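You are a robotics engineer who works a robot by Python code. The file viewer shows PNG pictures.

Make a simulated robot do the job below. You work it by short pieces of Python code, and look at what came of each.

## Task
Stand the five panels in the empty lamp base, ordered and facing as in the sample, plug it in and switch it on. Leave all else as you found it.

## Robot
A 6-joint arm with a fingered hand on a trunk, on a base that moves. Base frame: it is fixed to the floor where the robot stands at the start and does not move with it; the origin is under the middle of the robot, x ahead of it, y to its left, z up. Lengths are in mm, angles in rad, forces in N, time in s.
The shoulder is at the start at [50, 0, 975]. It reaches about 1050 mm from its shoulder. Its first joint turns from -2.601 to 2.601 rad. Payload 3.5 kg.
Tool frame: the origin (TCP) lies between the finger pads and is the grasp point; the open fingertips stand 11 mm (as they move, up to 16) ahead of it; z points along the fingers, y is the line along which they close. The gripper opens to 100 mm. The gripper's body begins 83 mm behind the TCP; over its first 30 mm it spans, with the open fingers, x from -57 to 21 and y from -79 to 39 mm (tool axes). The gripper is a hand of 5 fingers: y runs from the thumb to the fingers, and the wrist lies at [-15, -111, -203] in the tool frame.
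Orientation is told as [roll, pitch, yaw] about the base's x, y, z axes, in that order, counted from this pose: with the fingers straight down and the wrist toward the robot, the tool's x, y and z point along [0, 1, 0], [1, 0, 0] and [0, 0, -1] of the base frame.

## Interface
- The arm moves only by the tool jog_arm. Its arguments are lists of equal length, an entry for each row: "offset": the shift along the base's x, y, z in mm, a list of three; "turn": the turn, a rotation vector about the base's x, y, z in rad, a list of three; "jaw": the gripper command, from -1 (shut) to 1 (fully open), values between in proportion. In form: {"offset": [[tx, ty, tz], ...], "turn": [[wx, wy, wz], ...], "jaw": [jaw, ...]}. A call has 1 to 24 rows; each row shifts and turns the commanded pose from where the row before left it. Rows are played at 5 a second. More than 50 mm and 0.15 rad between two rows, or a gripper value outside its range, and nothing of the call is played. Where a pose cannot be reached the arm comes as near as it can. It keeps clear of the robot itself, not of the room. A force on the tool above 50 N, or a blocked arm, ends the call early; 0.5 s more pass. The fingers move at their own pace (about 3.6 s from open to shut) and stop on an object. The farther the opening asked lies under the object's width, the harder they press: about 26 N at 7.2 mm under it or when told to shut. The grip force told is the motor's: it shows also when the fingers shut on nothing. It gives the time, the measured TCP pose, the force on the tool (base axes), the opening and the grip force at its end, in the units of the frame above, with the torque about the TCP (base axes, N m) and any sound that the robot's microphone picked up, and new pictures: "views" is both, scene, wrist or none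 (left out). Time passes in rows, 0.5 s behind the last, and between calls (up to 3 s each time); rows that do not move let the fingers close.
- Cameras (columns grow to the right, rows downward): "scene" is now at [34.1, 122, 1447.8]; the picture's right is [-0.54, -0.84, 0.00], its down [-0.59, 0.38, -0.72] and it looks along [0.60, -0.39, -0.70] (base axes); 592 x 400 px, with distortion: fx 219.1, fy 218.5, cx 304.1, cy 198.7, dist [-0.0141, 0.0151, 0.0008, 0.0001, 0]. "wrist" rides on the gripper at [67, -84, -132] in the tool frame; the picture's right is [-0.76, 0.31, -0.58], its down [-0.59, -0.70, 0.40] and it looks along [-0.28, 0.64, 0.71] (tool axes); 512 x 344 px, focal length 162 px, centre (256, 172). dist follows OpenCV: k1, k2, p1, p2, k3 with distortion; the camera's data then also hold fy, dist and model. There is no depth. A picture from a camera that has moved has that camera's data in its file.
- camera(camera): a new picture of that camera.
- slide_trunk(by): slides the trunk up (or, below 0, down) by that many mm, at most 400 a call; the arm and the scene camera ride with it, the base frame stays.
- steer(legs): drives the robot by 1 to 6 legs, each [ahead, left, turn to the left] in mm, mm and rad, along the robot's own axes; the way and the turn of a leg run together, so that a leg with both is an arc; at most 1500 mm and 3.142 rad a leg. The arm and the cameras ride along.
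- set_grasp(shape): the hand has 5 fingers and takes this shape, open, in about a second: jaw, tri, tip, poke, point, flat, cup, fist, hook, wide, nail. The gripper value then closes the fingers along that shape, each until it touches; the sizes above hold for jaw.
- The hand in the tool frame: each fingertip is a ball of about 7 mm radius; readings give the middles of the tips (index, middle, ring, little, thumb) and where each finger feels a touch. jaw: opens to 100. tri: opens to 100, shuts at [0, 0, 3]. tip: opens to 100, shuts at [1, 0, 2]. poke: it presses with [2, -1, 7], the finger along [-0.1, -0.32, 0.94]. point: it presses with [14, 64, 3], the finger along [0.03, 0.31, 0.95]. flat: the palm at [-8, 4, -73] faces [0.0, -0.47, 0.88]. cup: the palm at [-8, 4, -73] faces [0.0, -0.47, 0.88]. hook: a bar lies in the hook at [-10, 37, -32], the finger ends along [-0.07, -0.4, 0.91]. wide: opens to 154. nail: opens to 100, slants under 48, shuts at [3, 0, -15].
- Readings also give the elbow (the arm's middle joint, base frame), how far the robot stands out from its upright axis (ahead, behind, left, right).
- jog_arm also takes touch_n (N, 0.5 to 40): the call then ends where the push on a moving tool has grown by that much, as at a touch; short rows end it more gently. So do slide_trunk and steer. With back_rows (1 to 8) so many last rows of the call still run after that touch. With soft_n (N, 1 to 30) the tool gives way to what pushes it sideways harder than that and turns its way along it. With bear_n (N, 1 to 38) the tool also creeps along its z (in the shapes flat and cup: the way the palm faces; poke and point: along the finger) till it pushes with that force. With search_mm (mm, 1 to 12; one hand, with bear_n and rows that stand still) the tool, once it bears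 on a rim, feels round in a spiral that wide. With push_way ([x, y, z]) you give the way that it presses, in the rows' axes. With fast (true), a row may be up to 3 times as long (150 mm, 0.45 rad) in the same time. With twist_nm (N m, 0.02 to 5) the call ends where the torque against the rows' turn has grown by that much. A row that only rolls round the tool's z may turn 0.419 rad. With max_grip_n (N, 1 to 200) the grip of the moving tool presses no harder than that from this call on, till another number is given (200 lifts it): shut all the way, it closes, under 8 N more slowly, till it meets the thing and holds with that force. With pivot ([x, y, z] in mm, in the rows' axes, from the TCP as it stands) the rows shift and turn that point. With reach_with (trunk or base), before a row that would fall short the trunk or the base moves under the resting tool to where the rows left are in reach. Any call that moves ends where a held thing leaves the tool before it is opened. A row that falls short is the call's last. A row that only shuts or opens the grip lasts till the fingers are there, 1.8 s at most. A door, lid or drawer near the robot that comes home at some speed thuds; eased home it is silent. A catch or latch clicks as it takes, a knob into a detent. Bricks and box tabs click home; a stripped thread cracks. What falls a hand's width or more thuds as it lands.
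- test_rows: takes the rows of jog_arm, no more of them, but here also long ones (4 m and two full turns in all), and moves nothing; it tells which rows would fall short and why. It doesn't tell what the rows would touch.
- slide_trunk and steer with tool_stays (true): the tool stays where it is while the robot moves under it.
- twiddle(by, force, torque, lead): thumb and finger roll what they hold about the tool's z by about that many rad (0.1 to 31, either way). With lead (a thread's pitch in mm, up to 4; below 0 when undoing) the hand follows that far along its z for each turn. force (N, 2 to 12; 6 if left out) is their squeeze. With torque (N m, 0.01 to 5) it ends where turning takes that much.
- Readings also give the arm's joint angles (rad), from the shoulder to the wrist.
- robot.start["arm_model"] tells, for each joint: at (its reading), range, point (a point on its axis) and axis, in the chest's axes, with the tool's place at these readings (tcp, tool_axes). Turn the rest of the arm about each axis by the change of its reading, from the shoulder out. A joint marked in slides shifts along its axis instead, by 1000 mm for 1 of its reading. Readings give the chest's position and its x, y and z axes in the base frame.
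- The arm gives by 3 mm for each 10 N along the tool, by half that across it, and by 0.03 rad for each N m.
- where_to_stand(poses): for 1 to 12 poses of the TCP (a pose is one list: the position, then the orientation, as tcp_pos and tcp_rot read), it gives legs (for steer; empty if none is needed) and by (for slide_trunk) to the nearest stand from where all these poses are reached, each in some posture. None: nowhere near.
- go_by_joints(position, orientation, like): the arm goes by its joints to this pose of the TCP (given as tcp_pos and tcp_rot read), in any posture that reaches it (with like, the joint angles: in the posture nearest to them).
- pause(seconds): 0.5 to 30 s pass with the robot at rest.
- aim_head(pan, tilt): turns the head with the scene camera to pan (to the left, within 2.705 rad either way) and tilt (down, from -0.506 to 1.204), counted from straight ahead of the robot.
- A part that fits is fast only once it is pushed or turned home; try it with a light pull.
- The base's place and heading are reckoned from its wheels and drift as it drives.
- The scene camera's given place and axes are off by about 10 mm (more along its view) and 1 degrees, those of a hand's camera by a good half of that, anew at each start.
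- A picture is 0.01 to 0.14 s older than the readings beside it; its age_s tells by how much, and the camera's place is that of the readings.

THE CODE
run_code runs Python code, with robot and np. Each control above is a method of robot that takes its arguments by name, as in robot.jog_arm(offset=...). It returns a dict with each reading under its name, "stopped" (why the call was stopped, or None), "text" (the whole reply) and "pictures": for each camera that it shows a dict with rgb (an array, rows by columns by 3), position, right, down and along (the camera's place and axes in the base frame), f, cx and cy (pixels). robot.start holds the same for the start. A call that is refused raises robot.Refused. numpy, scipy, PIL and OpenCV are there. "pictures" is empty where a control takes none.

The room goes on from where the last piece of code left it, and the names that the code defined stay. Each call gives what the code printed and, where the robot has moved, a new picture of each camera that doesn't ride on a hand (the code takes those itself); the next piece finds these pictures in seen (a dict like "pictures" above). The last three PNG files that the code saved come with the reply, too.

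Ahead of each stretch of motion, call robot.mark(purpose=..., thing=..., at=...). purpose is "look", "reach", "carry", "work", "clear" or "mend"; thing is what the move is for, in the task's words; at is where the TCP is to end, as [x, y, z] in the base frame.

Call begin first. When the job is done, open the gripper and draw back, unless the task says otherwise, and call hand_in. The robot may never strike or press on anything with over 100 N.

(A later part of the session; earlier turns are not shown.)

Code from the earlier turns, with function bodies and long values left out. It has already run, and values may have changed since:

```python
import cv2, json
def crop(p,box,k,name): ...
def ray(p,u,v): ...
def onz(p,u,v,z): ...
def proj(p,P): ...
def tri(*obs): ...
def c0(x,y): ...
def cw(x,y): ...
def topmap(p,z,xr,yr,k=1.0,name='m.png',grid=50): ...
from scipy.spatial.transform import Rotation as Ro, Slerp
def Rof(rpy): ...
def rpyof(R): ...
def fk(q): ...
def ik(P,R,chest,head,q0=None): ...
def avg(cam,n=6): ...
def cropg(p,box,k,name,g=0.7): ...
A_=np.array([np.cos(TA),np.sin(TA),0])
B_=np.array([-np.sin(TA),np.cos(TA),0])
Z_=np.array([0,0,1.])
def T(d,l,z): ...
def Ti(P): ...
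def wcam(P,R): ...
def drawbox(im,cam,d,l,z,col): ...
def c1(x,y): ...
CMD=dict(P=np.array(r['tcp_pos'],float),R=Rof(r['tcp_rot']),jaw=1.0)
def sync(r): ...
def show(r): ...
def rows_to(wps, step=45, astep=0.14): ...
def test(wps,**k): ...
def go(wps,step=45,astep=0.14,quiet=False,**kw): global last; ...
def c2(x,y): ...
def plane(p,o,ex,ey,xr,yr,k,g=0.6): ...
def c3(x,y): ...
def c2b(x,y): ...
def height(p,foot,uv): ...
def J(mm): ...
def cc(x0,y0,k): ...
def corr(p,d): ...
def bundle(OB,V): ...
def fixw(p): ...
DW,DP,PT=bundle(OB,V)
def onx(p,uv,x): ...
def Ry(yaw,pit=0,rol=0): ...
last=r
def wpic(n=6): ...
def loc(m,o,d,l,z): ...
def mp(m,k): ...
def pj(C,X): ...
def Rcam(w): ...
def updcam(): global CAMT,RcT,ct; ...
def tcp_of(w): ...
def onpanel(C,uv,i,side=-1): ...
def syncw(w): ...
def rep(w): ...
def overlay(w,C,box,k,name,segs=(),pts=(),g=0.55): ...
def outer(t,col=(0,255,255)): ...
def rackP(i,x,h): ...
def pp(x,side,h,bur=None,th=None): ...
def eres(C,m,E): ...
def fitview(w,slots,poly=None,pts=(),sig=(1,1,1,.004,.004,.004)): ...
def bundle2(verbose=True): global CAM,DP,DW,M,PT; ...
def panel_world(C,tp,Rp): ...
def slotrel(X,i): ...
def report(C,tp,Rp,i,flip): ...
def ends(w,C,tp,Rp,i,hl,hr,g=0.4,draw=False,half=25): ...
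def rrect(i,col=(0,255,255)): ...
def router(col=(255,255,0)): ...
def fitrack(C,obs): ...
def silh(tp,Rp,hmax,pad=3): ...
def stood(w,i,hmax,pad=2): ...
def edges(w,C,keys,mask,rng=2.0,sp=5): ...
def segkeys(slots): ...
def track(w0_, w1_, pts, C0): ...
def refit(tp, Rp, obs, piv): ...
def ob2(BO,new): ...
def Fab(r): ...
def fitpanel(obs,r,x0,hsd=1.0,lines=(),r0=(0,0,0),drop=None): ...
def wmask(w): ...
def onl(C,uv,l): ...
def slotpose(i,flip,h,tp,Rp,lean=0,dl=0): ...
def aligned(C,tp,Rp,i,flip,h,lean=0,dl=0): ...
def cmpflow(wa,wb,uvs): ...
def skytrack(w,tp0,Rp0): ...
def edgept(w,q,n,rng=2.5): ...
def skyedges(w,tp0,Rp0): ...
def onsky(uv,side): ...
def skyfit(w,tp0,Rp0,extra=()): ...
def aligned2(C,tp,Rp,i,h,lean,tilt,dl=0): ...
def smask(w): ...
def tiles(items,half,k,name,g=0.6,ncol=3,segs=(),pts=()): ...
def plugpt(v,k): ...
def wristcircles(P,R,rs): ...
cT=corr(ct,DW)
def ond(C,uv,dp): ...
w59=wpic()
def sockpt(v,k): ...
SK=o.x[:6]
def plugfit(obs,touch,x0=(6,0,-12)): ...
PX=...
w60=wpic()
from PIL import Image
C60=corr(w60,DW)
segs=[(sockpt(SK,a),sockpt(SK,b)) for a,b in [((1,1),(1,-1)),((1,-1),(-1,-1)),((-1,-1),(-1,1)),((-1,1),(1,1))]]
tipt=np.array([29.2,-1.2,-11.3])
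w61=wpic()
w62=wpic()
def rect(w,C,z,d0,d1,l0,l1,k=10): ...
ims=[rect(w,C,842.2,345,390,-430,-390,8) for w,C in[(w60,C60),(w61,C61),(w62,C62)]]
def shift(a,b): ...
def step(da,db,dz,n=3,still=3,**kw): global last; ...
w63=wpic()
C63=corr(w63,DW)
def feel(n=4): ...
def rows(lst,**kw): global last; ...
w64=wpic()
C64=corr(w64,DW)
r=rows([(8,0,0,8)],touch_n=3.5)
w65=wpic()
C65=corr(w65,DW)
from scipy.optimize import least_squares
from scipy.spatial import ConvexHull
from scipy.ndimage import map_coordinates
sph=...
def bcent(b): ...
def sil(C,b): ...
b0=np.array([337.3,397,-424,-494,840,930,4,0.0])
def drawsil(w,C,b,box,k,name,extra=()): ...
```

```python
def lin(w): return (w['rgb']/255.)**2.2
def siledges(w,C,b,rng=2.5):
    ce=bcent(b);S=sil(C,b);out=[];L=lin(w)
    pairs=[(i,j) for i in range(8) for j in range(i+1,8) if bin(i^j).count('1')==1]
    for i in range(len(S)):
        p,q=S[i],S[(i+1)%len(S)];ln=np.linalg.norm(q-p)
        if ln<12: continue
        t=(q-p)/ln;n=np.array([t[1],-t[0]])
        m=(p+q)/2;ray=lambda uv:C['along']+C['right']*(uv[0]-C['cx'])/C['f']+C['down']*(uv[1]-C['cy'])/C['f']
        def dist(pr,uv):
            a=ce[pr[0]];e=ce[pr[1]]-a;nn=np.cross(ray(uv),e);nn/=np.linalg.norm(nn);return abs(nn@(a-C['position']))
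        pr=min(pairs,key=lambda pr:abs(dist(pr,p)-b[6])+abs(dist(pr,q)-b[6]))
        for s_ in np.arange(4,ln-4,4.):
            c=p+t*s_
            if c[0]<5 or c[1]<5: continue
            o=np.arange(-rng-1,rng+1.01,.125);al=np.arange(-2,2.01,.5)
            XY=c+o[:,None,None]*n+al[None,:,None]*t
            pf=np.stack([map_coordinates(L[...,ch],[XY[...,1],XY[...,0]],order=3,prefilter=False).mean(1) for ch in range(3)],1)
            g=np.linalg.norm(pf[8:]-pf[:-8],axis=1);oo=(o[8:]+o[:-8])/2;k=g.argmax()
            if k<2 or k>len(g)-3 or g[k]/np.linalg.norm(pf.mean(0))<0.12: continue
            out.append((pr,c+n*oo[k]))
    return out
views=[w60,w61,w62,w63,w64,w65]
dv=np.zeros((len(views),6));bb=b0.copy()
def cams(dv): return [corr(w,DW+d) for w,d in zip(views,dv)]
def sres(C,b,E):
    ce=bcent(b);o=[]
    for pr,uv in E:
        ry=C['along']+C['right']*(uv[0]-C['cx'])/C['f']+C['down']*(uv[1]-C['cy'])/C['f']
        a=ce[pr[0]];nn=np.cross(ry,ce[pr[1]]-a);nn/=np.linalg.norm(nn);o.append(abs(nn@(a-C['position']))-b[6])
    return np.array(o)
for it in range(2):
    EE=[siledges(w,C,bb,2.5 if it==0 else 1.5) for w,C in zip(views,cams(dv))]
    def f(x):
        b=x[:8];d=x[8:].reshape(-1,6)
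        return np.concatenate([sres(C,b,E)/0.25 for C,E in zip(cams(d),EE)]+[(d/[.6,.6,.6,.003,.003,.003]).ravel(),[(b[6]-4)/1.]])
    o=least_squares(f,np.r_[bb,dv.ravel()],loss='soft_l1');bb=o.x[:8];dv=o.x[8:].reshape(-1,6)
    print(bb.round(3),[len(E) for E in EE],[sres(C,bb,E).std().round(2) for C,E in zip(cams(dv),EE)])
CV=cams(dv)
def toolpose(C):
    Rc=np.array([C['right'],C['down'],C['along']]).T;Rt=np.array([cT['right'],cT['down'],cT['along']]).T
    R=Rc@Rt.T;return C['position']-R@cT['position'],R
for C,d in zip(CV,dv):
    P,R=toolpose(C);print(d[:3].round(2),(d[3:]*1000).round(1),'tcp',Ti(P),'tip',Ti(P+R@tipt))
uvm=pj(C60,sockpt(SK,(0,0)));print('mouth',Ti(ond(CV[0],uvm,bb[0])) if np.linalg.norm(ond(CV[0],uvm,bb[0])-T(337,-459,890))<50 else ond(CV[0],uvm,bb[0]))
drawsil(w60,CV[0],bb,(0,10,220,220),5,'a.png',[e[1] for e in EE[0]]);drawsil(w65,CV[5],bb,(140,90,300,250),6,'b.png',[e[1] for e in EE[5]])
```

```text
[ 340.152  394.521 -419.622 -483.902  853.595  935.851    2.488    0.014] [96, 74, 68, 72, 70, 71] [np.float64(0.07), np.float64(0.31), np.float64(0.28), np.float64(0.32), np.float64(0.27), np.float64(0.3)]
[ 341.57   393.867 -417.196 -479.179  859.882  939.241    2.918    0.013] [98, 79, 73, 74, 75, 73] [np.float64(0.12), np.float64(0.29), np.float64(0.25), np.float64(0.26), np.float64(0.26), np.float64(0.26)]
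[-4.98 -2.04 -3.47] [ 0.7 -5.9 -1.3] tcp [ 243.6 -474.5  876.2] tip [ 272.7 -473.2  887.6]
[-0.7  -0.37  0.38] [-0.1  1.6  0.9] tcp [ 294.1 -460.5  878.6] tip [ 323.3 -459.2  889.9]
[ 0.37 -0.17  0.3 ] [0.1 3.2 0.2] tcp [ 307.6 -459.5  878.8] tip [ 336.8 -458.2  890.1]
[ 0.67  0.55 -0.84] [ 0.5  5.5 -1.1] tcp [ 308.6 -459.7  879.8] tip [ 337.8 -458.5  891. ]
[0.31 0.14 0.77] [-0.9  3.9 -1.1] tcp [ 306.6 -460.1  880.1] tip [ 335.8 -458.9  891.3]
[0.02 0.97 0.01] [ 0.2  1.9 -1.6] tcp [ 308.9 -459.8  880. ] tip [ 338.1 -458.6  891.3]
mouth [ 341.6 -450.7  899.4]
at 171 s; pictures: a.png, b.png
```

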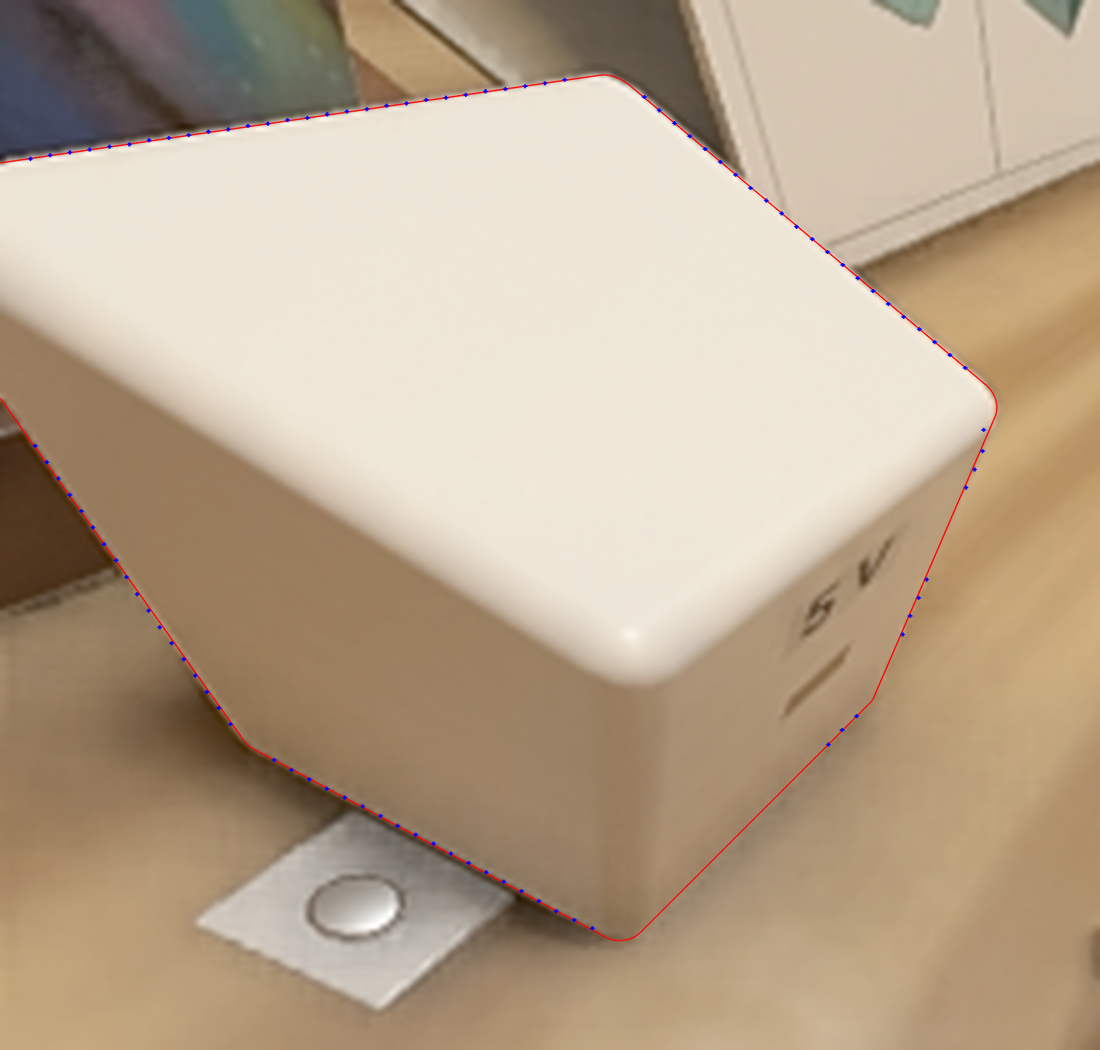

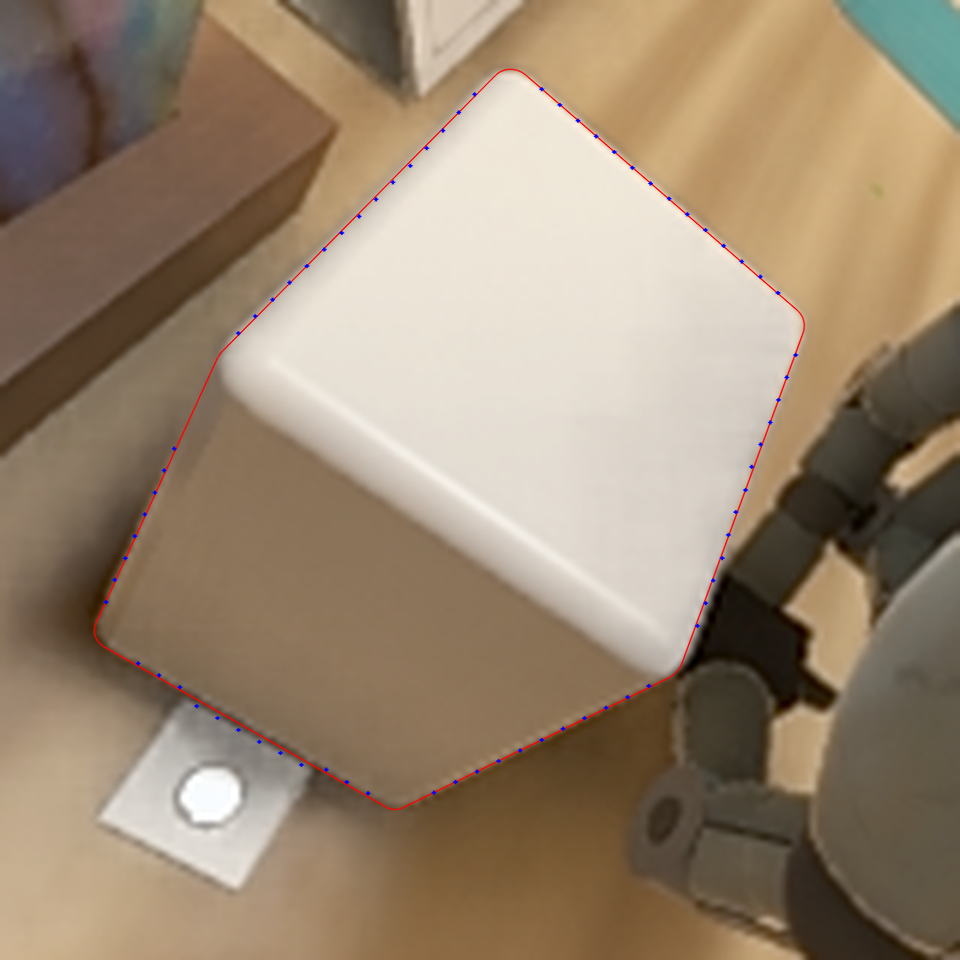

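```python
def lin(w): return (w['rgb']/255.)**1.0
dv=np.zeros((len(views),6));bb=b0.copy()
def sresp(C,b,E):
    ce=bcent(b);o=[]
    for pr,uv in E:
        ry=C['along']+C['right']*(uv[0]-C['cx'])/C['f']+C['down']*(uv[1]-C['cy'])/C['f']
        a=ce[pr[0]];e=ce[pr[1]]-a;nn=np.cross(ry,e);nn/=np.linalg.norm(nn)
        D=np.linalg.norm(np.cross(a-C['position'],e))/np.linalg.norm(e)
        o.append((abs(nn@(a-C['position']))-b[6])/D*162)
    return np.array(o)
for it in range(2):
    EE=[siledges(w,C,bb,2.5 if it==0 else 1.5) for w,C in zip(views,cams(dv))]
    def f(x):
        b=x[:8];d=x[8:].reshape(-1,6)
        return np.concatenate([sresp(C,b,E)/1.0 for C,E in zip(cams(d),EE)]+[(d/[.6,.6,.6,.002,.002,.002]).ravel(),[(b[6]-4)/.5,(b[4]-840.3)/.7]])
    o=least_squares(f,np.r_[bb,dv.ravel()]);bb=o.x[:8];dv=o.x[8:].reshape(-1,6)
    print(bb.round(3),[len(E) for E in EE],[sresp(C,bb,E).std().round(2) for C,E in zip(cams(dv),EE)])
CV=cams(dv)
for C,d in zip(CV,dv):
    P,R=toolpose(C);print(d[:3].round(2),(d[3:]*1000).round(1),'tcp',Ti(P),'tip',Ti(P+R@tipt))
for dd in(-.3,0,.3): print('mouth',Ti(ond(CV[0],uvm,bb[0]+dd)) if np.linalg.norm(ond(CV[0],uvm,bb[0])-T(337,-459,890))<50 else ond(CV[0],uvm,bb[0]+dd))
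print('centre lateral',(bb[2]+bb[3])/2)
drawsil(w60,CV[0],bb,(0,10,220,220),5,'a.png',[e[1] for e in EE[0]]);drawsil(w65,CV[5],bb,(140,90,300,250),6,'b.png',[e[1] for e in EE[5]])
```

```text
[ 337.633  396.71  -423.234 -492.7    840.334  930.325    3.772    0.015] [83, 68, 68, 70, 67, 69] [np.float64(0.13), np.float64(0.33), np.float64(0.42), np.float64(0.75), np.float64(0.49), np.float64(0.49)]
[ 337.73   396.762 -423.111 -492.717  840.326  930.215    3.721    0.014] [83, 69, 70, 70, 71, 70] [np.float64(0.12), np.float64(0.32), np.float64(0.4), np.float64(0.43), np.float64(0.34), np.float64(0.34)]
[-0.08  0.65 -0.49] [-1.  -0.8 -0.9] tcp [ 236.6 -476.1  876.3] tip [ 265.8 -474.9  887.6]
[0.03 0.02 0.75] [-0.7  0.6  0.1] tcp [ 293.2 -460.6  878.5] tip [ 322.4 -459.3  889.8]
[-0.1  -0.55  0.19] [ 0.8  0.7 -0.1] tcp [ 308.6 -459.5  878.6] tip [ 337.8 -458.2  889.9]
[ 0.38 -0.07 -0.81] [ 0.3  1.5 -0.8] tcp [ 309.7 -459.9  879.4] tip [ 338.9 -458.6  890.8]
[ 0.15 -0.26  0.58] [ 0.1  1.4 -0.7] tcp [ 307.4 -460.2  880.1] tip [ 336.6 -458.9  891.4]
[-0.4   0.23 -0.22] [-0.2  0.  -0.9] tcp [ 310.  -459.9  880. ] tip [ 339.2 -458.6  891.4]
mouth [ 337.4 -458.9  888.5]
mouth [ 337.7 -459.6  887.3]
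mouth [ 338.  -460.3  886.1]
centre lateral -457.91408392084554
at 171 s; pictures: a.png, b.png
```

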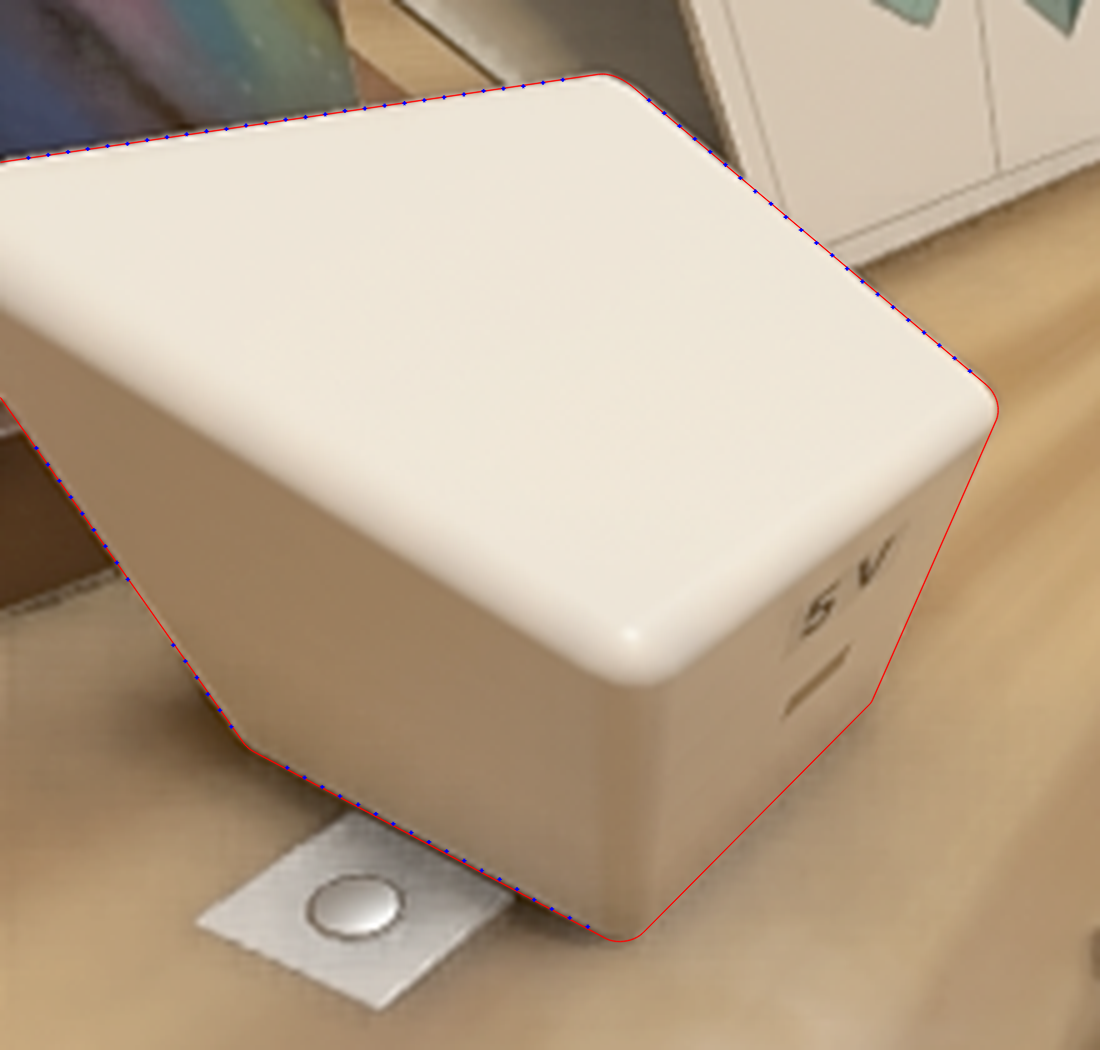

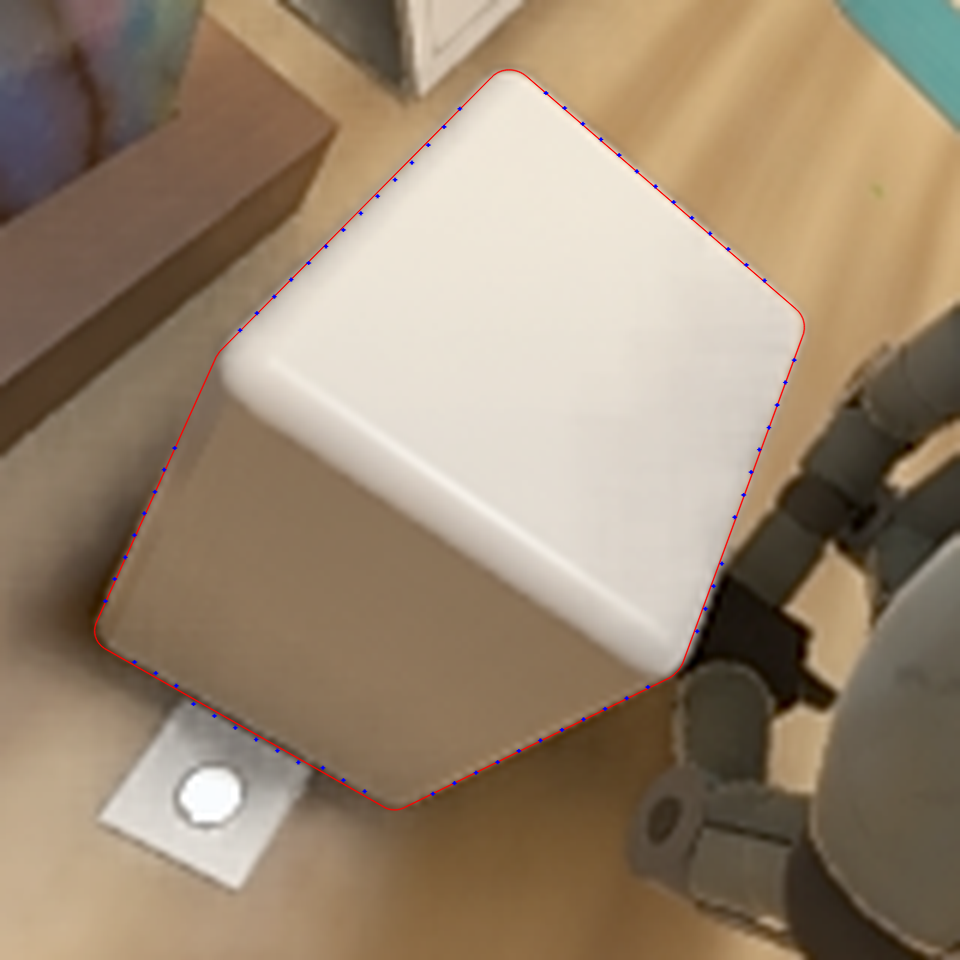

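```python
import re
MO=T(337.1,-458,890.2);cand=[]
for nme,w in list(globals().items()):
    if re.fullmatch(r'w\d+[a-z]?',nme) and isinstance(w,dict) and 'rgb' in w and w['rgb'].shape[1]==512:
        C=corr(w,DW);d=MO-C['position']
        if d@C['along']<=0 or d@A_<=0: continue
        uv=pj(C,MO)
        if not(12<uv[0]<500 and 12<uv[1]<332): continue
        hpx=np.linalg.norm(pj(C,MO+3.4*Z_)-pj(C,MO-3.4*Z_));cand.append((round(hpx,1),nme,uv.round(),Ti(C['position'])))
cand.sort(key=lambda c:-c[0]);print(*cand[:12],sep='\n')
tl=[]
for hpx,nme,uv,_ in cand[:12]:
    u,v=uv.astype(int);im=Image.fromarray(globals()[nme]['rgb'].astype(np.uint8)).crop((u-16,v-16,u+16,v+16)).resize((320,320),Image.LANCZOS);tl.append(np.array(im))
while len(tl)%4: tl.append(np.zeros_like(tl[0]))
Image.fromarray(np.vstack([np.hstack(tl[i:i+4]) for i in range(0,len(tl),4)])).save('a.png')
```

```text
(np.float64(10.1), 'w59', array([129.,  88.]), array([ 285.3, -393.2,  970. ]))
(np.float64(8.5), 'w58', array([126., 105.]), array([ 285.8, -394.8,  980.5]))
(np.float64(4.9), 'w57', array([128., 146.]), array([ 289.5, -397. , 1018.5]))
(np.float64(4.8), 'w60', array([162., 147.]), array([ 306.5, -385.3, 1012.3]))
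(np.float64(3.3), 'w18', array([395., 215.]), array([  45.3,  -12. , 1020.7]))
(np.float64(3.0), 'w7', array([396., 192.]), array([ -45.6,    4. , 1006.6]))
(np.float64(3.0), 'w23', array([331., 141.]), array([   3.5, -226.9, 1033. ]))
(np.float64(3.0), 'w25', array([389., 203.]), array([   4.4,  -10.7, 1024.7]))
(np.float64(3.0), 'w36', array([375., 230.]), array([  74.8,  -30.4, 1049.7]))
(np.float64(2.9), 'w21', array([325., 145.]), array([   3.7, -226.6, 1048.2]))
(np.float64(2.9), 'w22', array([327., 143.]), array([   2.3, -227.8, 1042.6]))
(np.float64(2.8), 'w17', array([373., 221.]), array([  44.7,   -9.6, 1070.5]))
at 171 s; pictures: a.png
```

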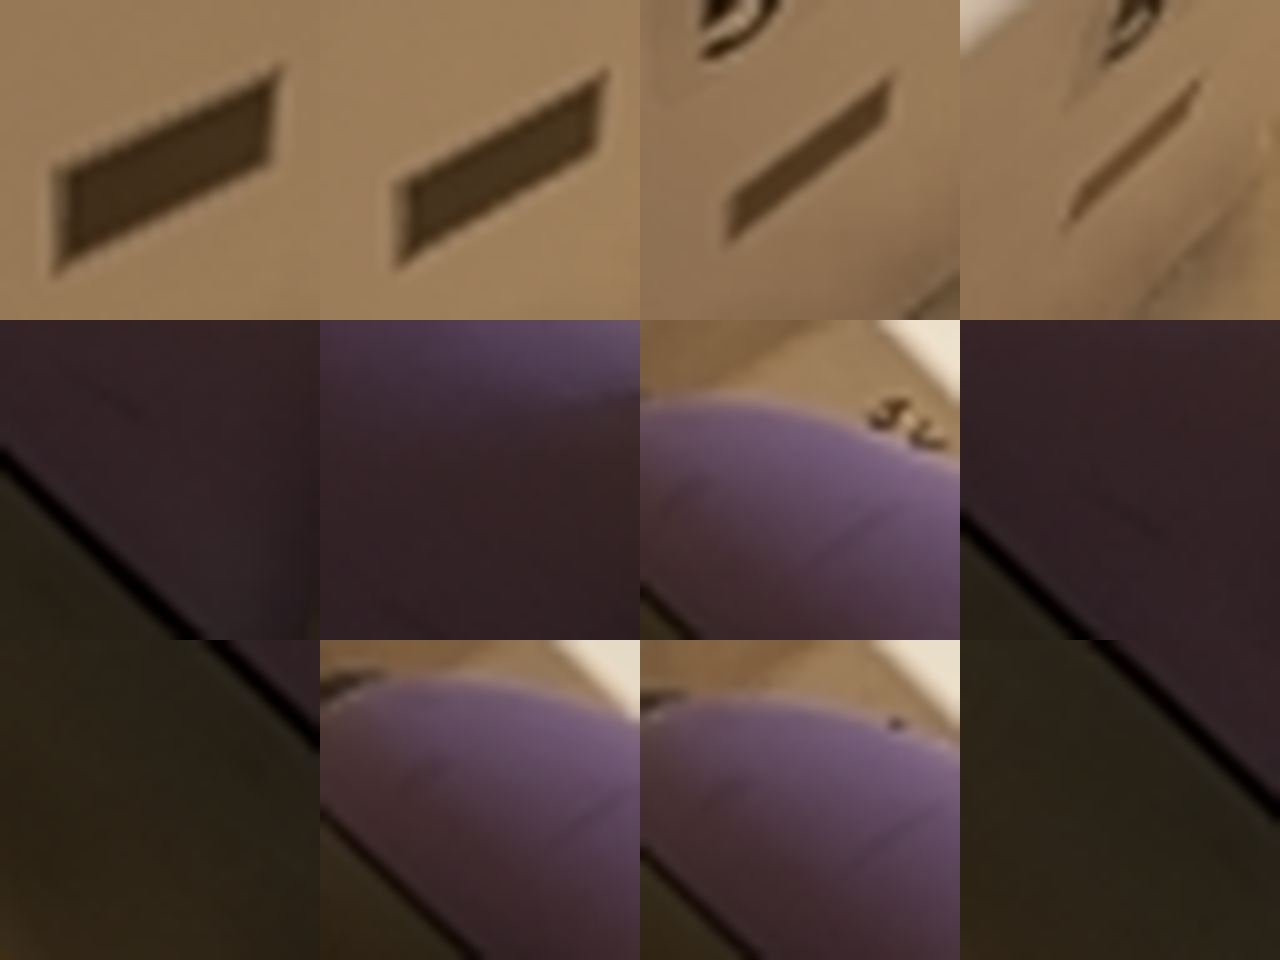

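```python
r=rows([(0,0,0,2),(11,0,0,14)],touch_n=8.5,max_grip_n=14)
print(r['text'][:700])
w66=wpic();rep(w66);C66=corr(w66,DW)
overlay(w66,C66,(220,160,300,240),12,'b.png',segs=segs,g=0.6)
def blockview(w):
    d=np.zeros(6)
    for rng in(2.5,1.5):
        E=siledges(w,corr(w,DW+d),bb,rng)
        d=least_squares(lambda d:np.r_[sresp(corr(w,DW+d),bb,E)/1.0,d/[.6,.6,.6,.002,.002,.002]],d,loss='soft_l1').x
    C=corr(w,DW+d);P,R=toolpose(C);print('block frame: tcp',Ti(P),'tip',Ti(P+R@tipt),len(E),sresp(C,bb,E).std().round(2));return C
C66=blockview(w66)
```

```text
stopped in row 10: the force on the tool changed by as much as was asked; the commanded pose now lies on the row's line, as far along as the tool got | tcp [ 311.3 -458.9  880.7] torque [0.02, -0.06, -0.06] [3.2, 8.6, -14.3] [0.1, -9.5, -12.8] 11.6 []
F a,b,z [-4.56 -0.7  -1.3 ]
time_s: 173.6
tcp_pos: [794.7, -222.4, 880.7]
tcp_rot: [0.001, 0.0, -1.788]
wrist_force: [-4.6, 0.3, -1.3]
wrist_torque: [0.02, -0.06, -0.06]
finger_gap: 11.6
finger_force: 14.2
shape: nail
fingertips: [[2.1, 12.9, -14.7], [-8.4, -16.4, -49.2], [-22.7, -20.2, -55.0], [-31.5, -17.3, -61.7], [2.3, -14.3, -14.9]]
touch: [[3.2, 8.6, -14.3], -, -, -, [0.1, -9.5, -12.8]]
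joint angles: [-0.667, 1.403, 0.0, 0.276, -0.506, -1.806, 2.225]
elbow: [710.4, -158.6, 1103.2]
joints allow a turn about the tool's z of: [0.524, -4.712]
trunk travel left (down, up): [-706.0, 4.0]
robot x, y, heading: [80.4, -425.7, -0.215]
stands out: [736.0, 338.0, 527.0, 310.0]
chest position: [85.5, -428.0, 1211.5]
chest axe
tcp [ 309.7 -459.6  881.1] rpy [0.0019, 0.0002, 4.7123]
block frame: tcp [ 310.9 -460.   880.8] tip [ 340.1 -458.8  892.1] 71 0.38
at 174 s; pictures: scene, b.png
```

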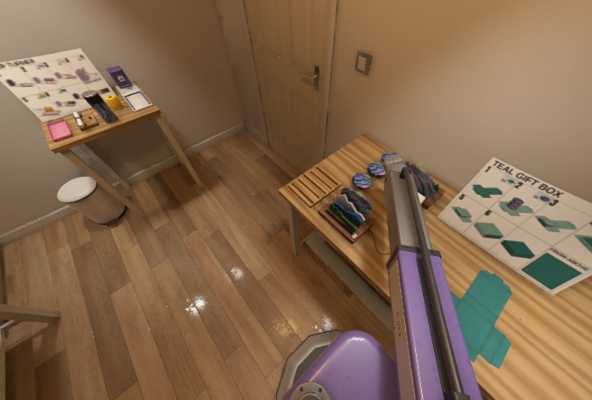

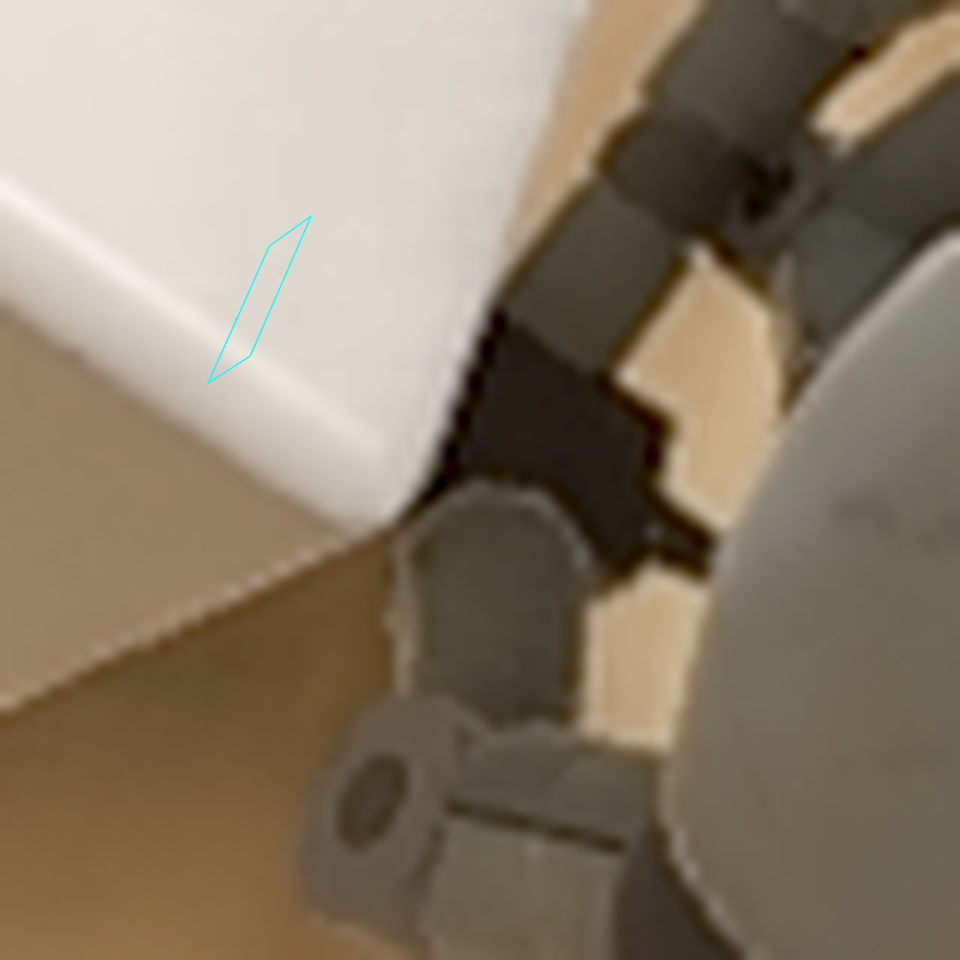

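```python
CB={}
for nme in('w57','w58','w59'):
    w=globals()[nme];rep(w);CB[nme]=blockview(w)
tl=[]
for nme,box in(('w57',None),('w58',None),('w59',None)):
    w=globals()[nme];C=CB[nme];P,R=toolpose(CB['w59']);uv=pj(C,P+R@np.array([12,0,-11.])).round().astype(int)
    box=(uv[0]-30,uv[1]-25,uv[0]+30,uv[1]+25);print(nme,box)
    overlay(w,C,box,16,nme+'.png',g=0.6)
print(PX)
```

```text
tcp [ 219.9 -488.6  882.4] rpy [0.0003, -0.0006, 4.7132]
block frame: tcp [ 219.7 -488.5  881.8] tip [ 248.9 -487.3  893.1] 69 0.11
tcp [ 216.4 -486.9  844.7] rpy [0.0013, -0.0038, -1.5693]
block frame: tcp [ 216.9 -486.4  844.7] tip [ 246.1 -485.1  856. ] 46 0.1
tcp [ 216.1 -485.   833.9] rpy [0.0014, -0.0014, -1.568]
block frame: tcp [ 216.4 -485.1  833.9] tip [ 245.6 -483.8  845.2] 44 0.11
w57 (np.int64(203), np.int64(183), np.int64(263), np.int64(233))
w58 (np.int64(219), np.int64(172), np.int64(279), np.int64(222))
w59 (np.int64(225), np.int64(167), np.int64(285), np.int64(217))
[(22.2, 6, -2.25), (22.2, -6, -2.25), (14, -6, -2.25), (14, 7.8, -3.8), (14, -7.8, -3.8), (-14, 7.8, -3.8), (-14, -7.8, -3.8), (14, -7.8, 3.8)]
at 174 s; pictures: w57.png, w58.png, w59.png
```

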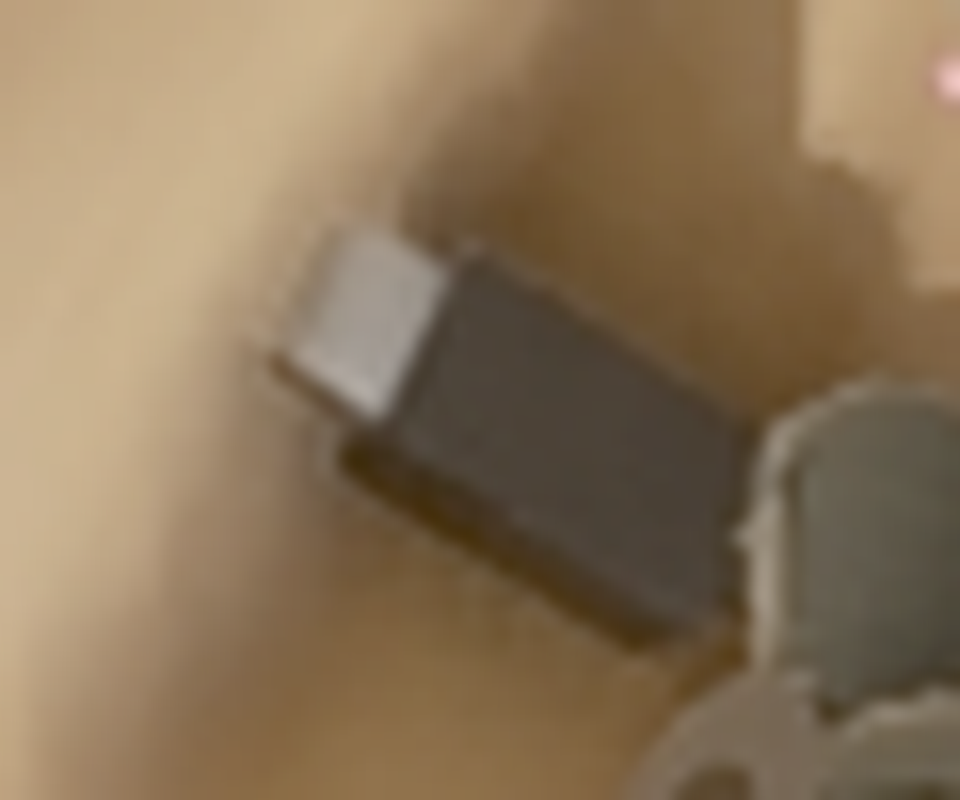

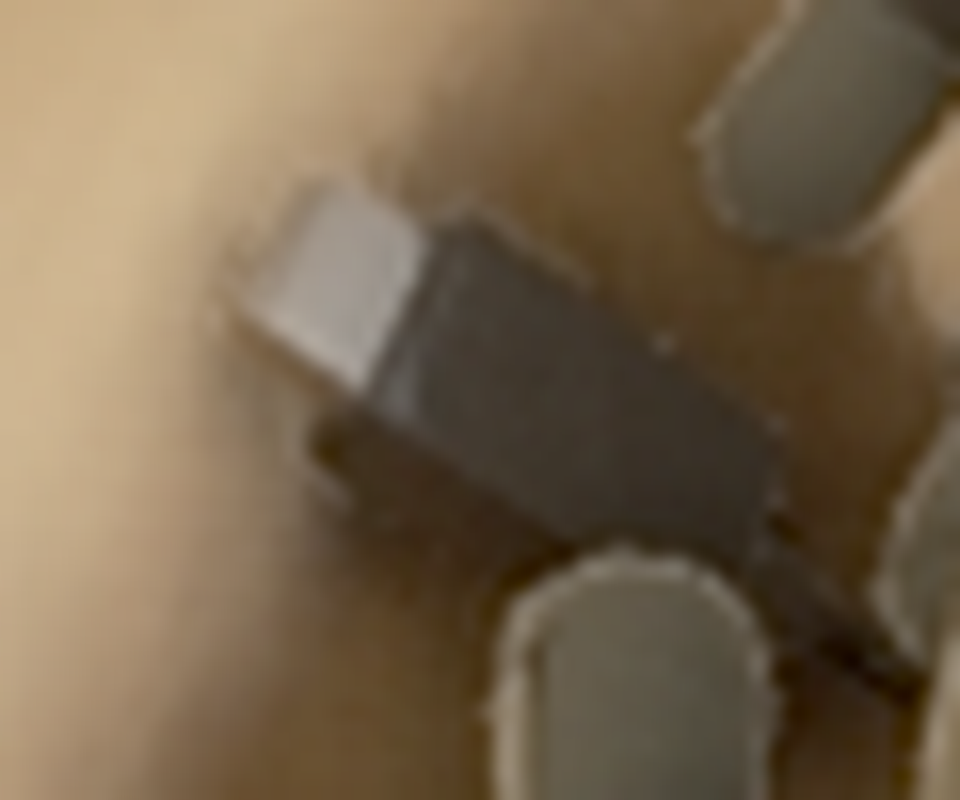

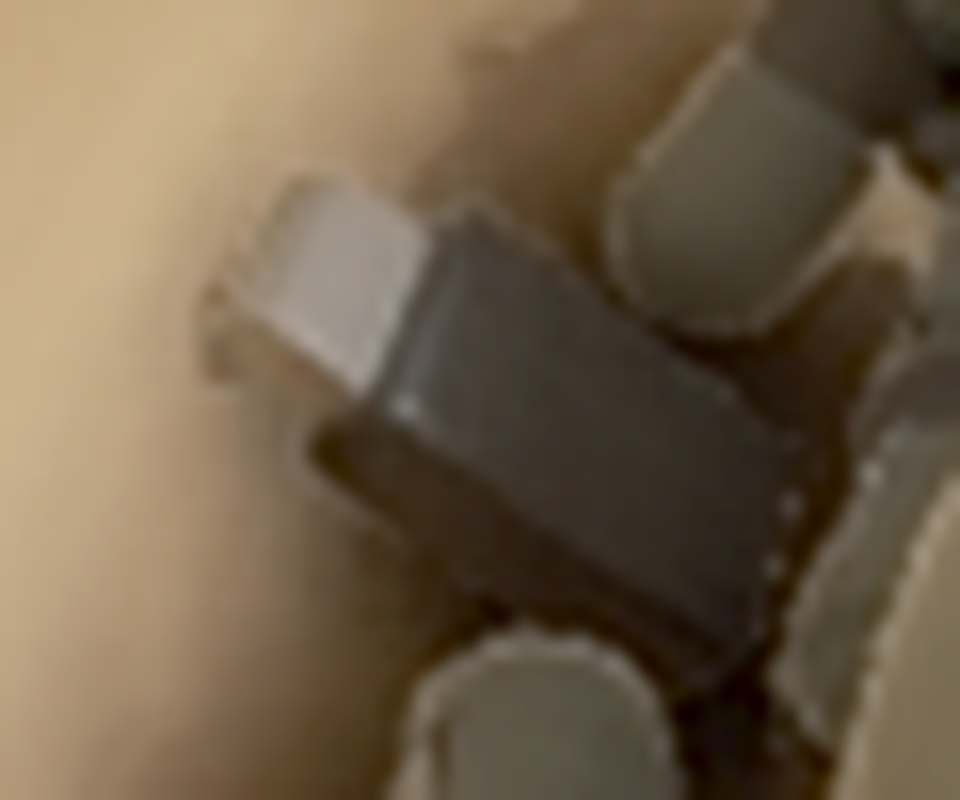

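```python
def boxsegs(c,R,h,col):
    V=[np.array([i,j,k])*h for i in(-1,1) for j in(-1,1) for k in(-1,1)]
    return [(c+R@V[i],c+R@V[j],col) for i in range(8) for j in range(i+1,8) if bin(i^j).count('1')==1]
def circ(c,r,col=(255,255,0)):
    c=np.array(c,float);d=c-cT['position'];d/=np.linalg.norm(d);u=np.cross(d,[1,0,0]);u/=np.linalg.norm(u);v=np.cross(d,u)
    p=[c+r*(np.cos(a)*u+np.sin(a)*v) for a in np.linspace(0,2*np.pi,25)];return [(p[i],p[i+1],col) for i in range(24)]
def plugsegs(c,R,col): c=np.array(c,float);return boxsegs(c,R,np.array([14,8,4]),col)+boxsegs(c+R@[18.1,0,0],R,np.array([4.1,6,2.25]),col)
Rz_=Ro.from_rotvec([0,0,-0.0]).as_matrix()
fs=circ([3.7,12.8,-14.7],7)+circ([3.0,-15.3,-14.7],7)
overlay(w60,cT,(228,165,288,220),16,'a.png',segs=fs+plugsegs((6.95,-.84,-13.2),Rz_,(0,255,255)),g=0.5)
overlay(w59,cT,(228,165,288,220),16,'b.png',segs=plugsegs((5.4,1.67,-10.4),Ro.from_rotvec([0,0,0.03]).as_matrix(),(0,255,255)),g=0.5)
overlay(w60,cT,(228,165,288,220),16,'c.png',g=0.5)
print(cT['position'],DW)
```

```text
[  69.702  -91.447 -136.131] [-1.769  0.879 -8.719  0.007  0.004  0.004]
at 174 s; pictures: a.png, b.png, c.png
```

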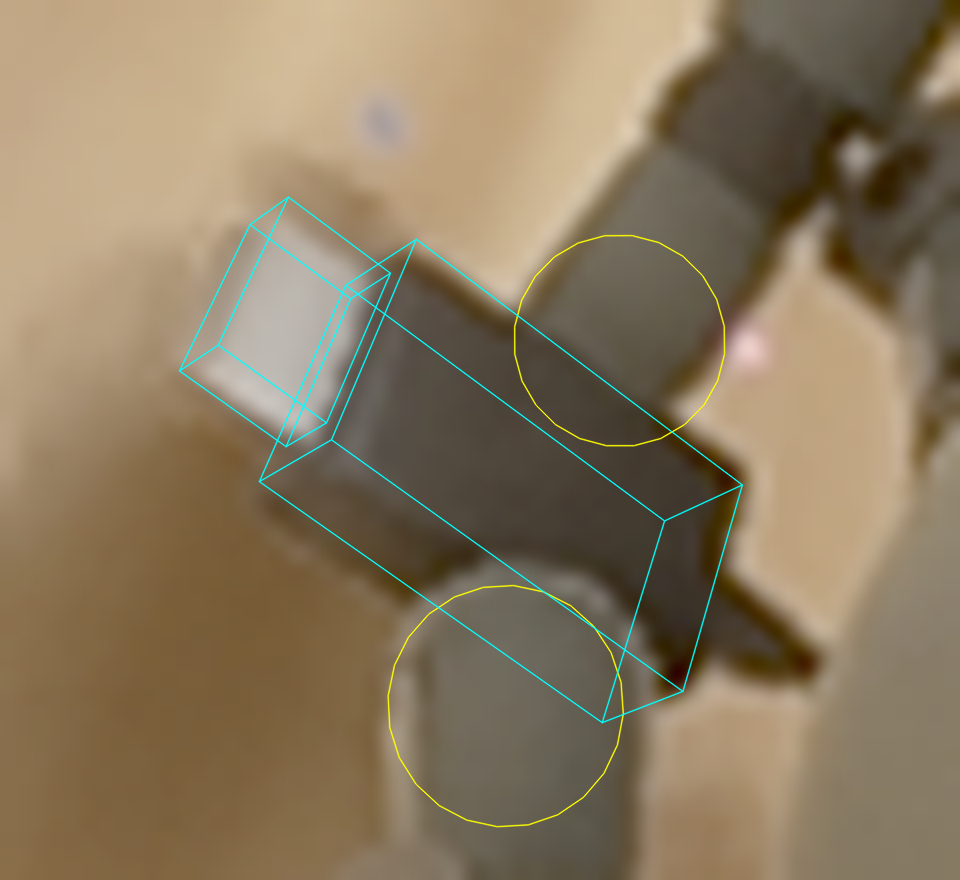

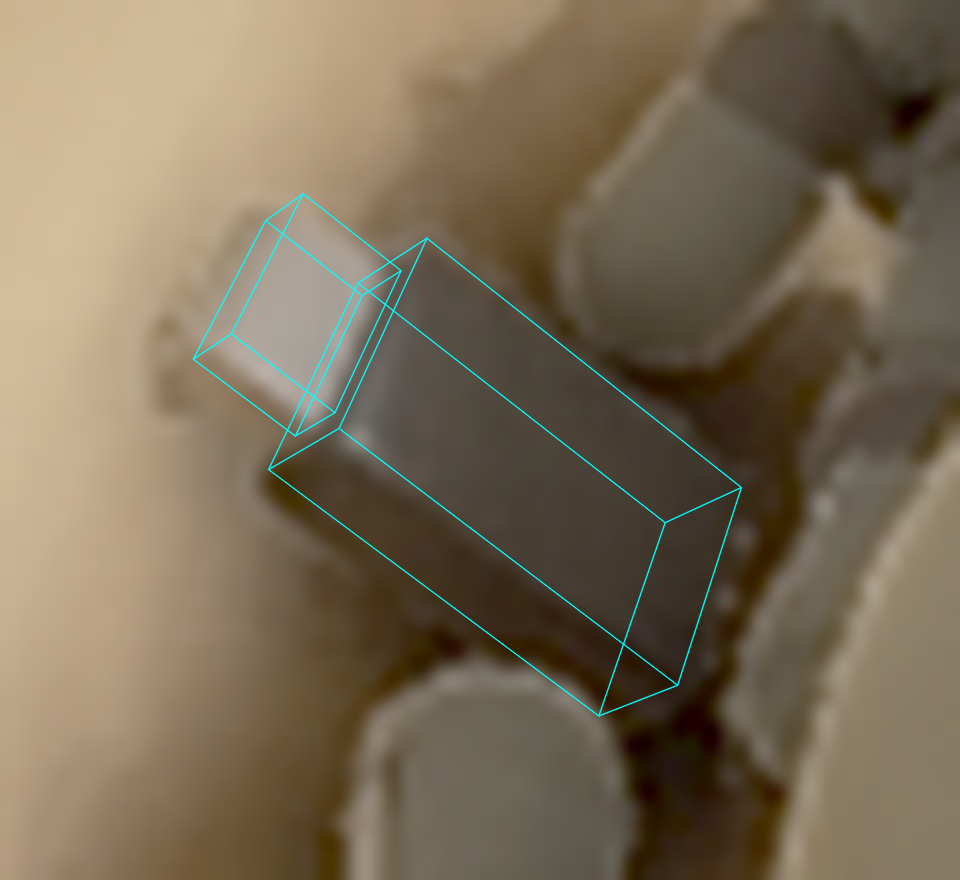

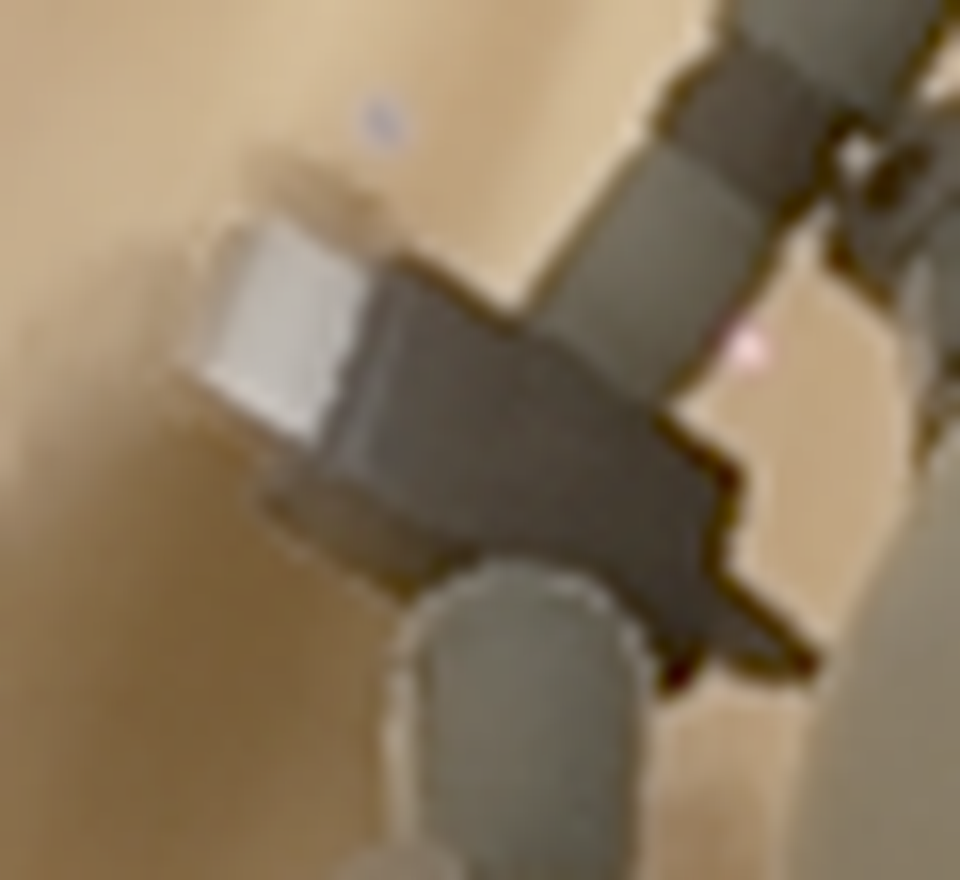

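```python
tipt=np.array([28.3-1.3,0.45,-9.6])
r=rows([(-2.6,0,0,2),(-0.8,2.2,0,1)],max_grip_n=12)
w67=wpic();C67=blockview(w67)
overlay(w67,cT,(228,165,288,220),16,'c.png',g=0.5)
```

```text
None | tcp [ 308.6 -457.9  879.3] torque [-0.02, -0.02, -0.05] [3.9, 9.8, -15.2] [2.1, -9.0, -12.9] 11.9 []
F a,b,z [-2.19 -1.2  -0.2 ]
block frame: tcp [ 309.3 -458.1  880. ] tip [ 336.3 -458.5  889.6] 70 0.34
at 174 s; pictures: scene, c.png
```

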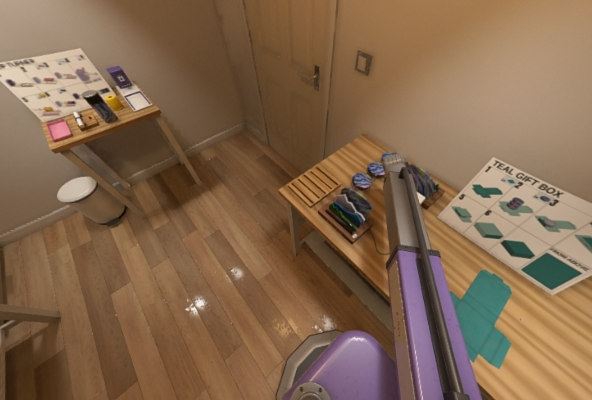

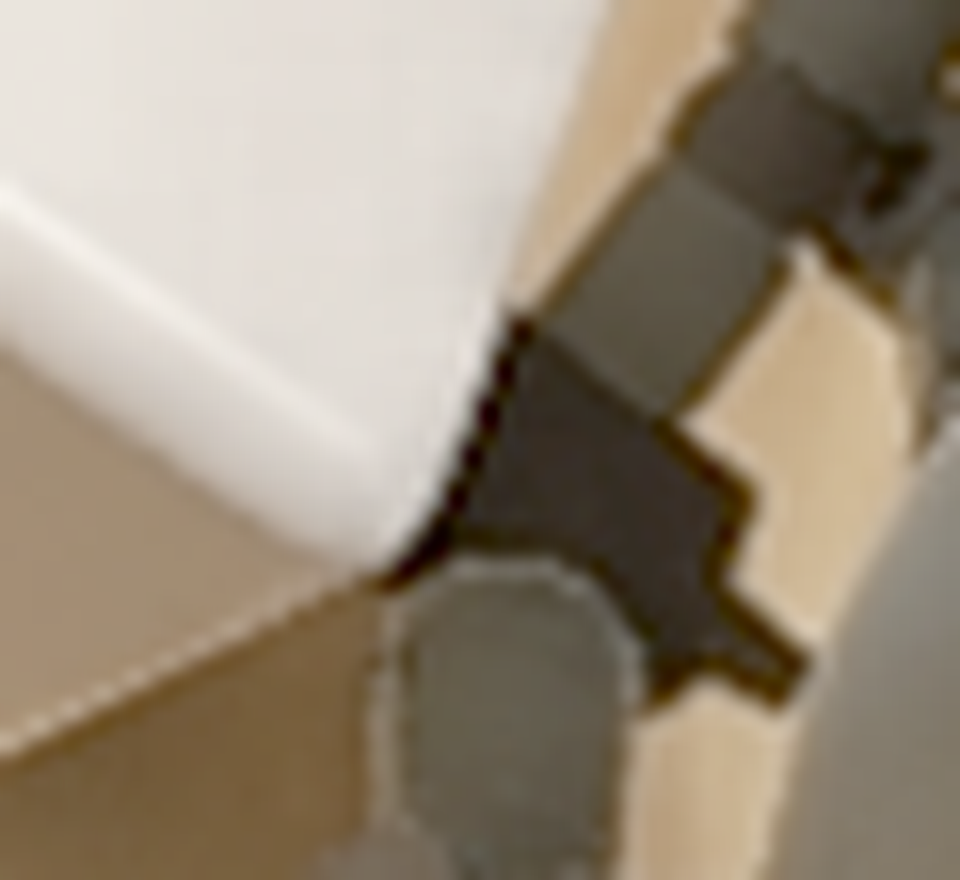

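```python
r=rows([(-2.5,0.4,0.6,2)])
w68=wpic();C68=blockview(w68)
overlay(w68,cT,(228,165,288,220),16,'c.png',g=0.5)
print(r['fingertips'])
```

```text
None | tcp [ 306.9 -456.3  881. ] torque [0.01, 0.04, -0.01] [4.1, 9.5, -15.2] [3.2, -9.1, -13.6] 11.9 []
F a,b,z [ 0.69 -0.36  0.1 ]
block frame: tcp [ 306.4 -457.3  880.2] tip [ 333.4 -457.8  889.8] 69 0.31
[[2.1, 12.9, -14.7], [-8.4, -16.4, -49.2], [-22.7, -20.2, -55.0], [-31.5, -17.3, -61.7], [4.6, -15.1, -14.8]]
at 175 s; pictures: scene, c.png
```

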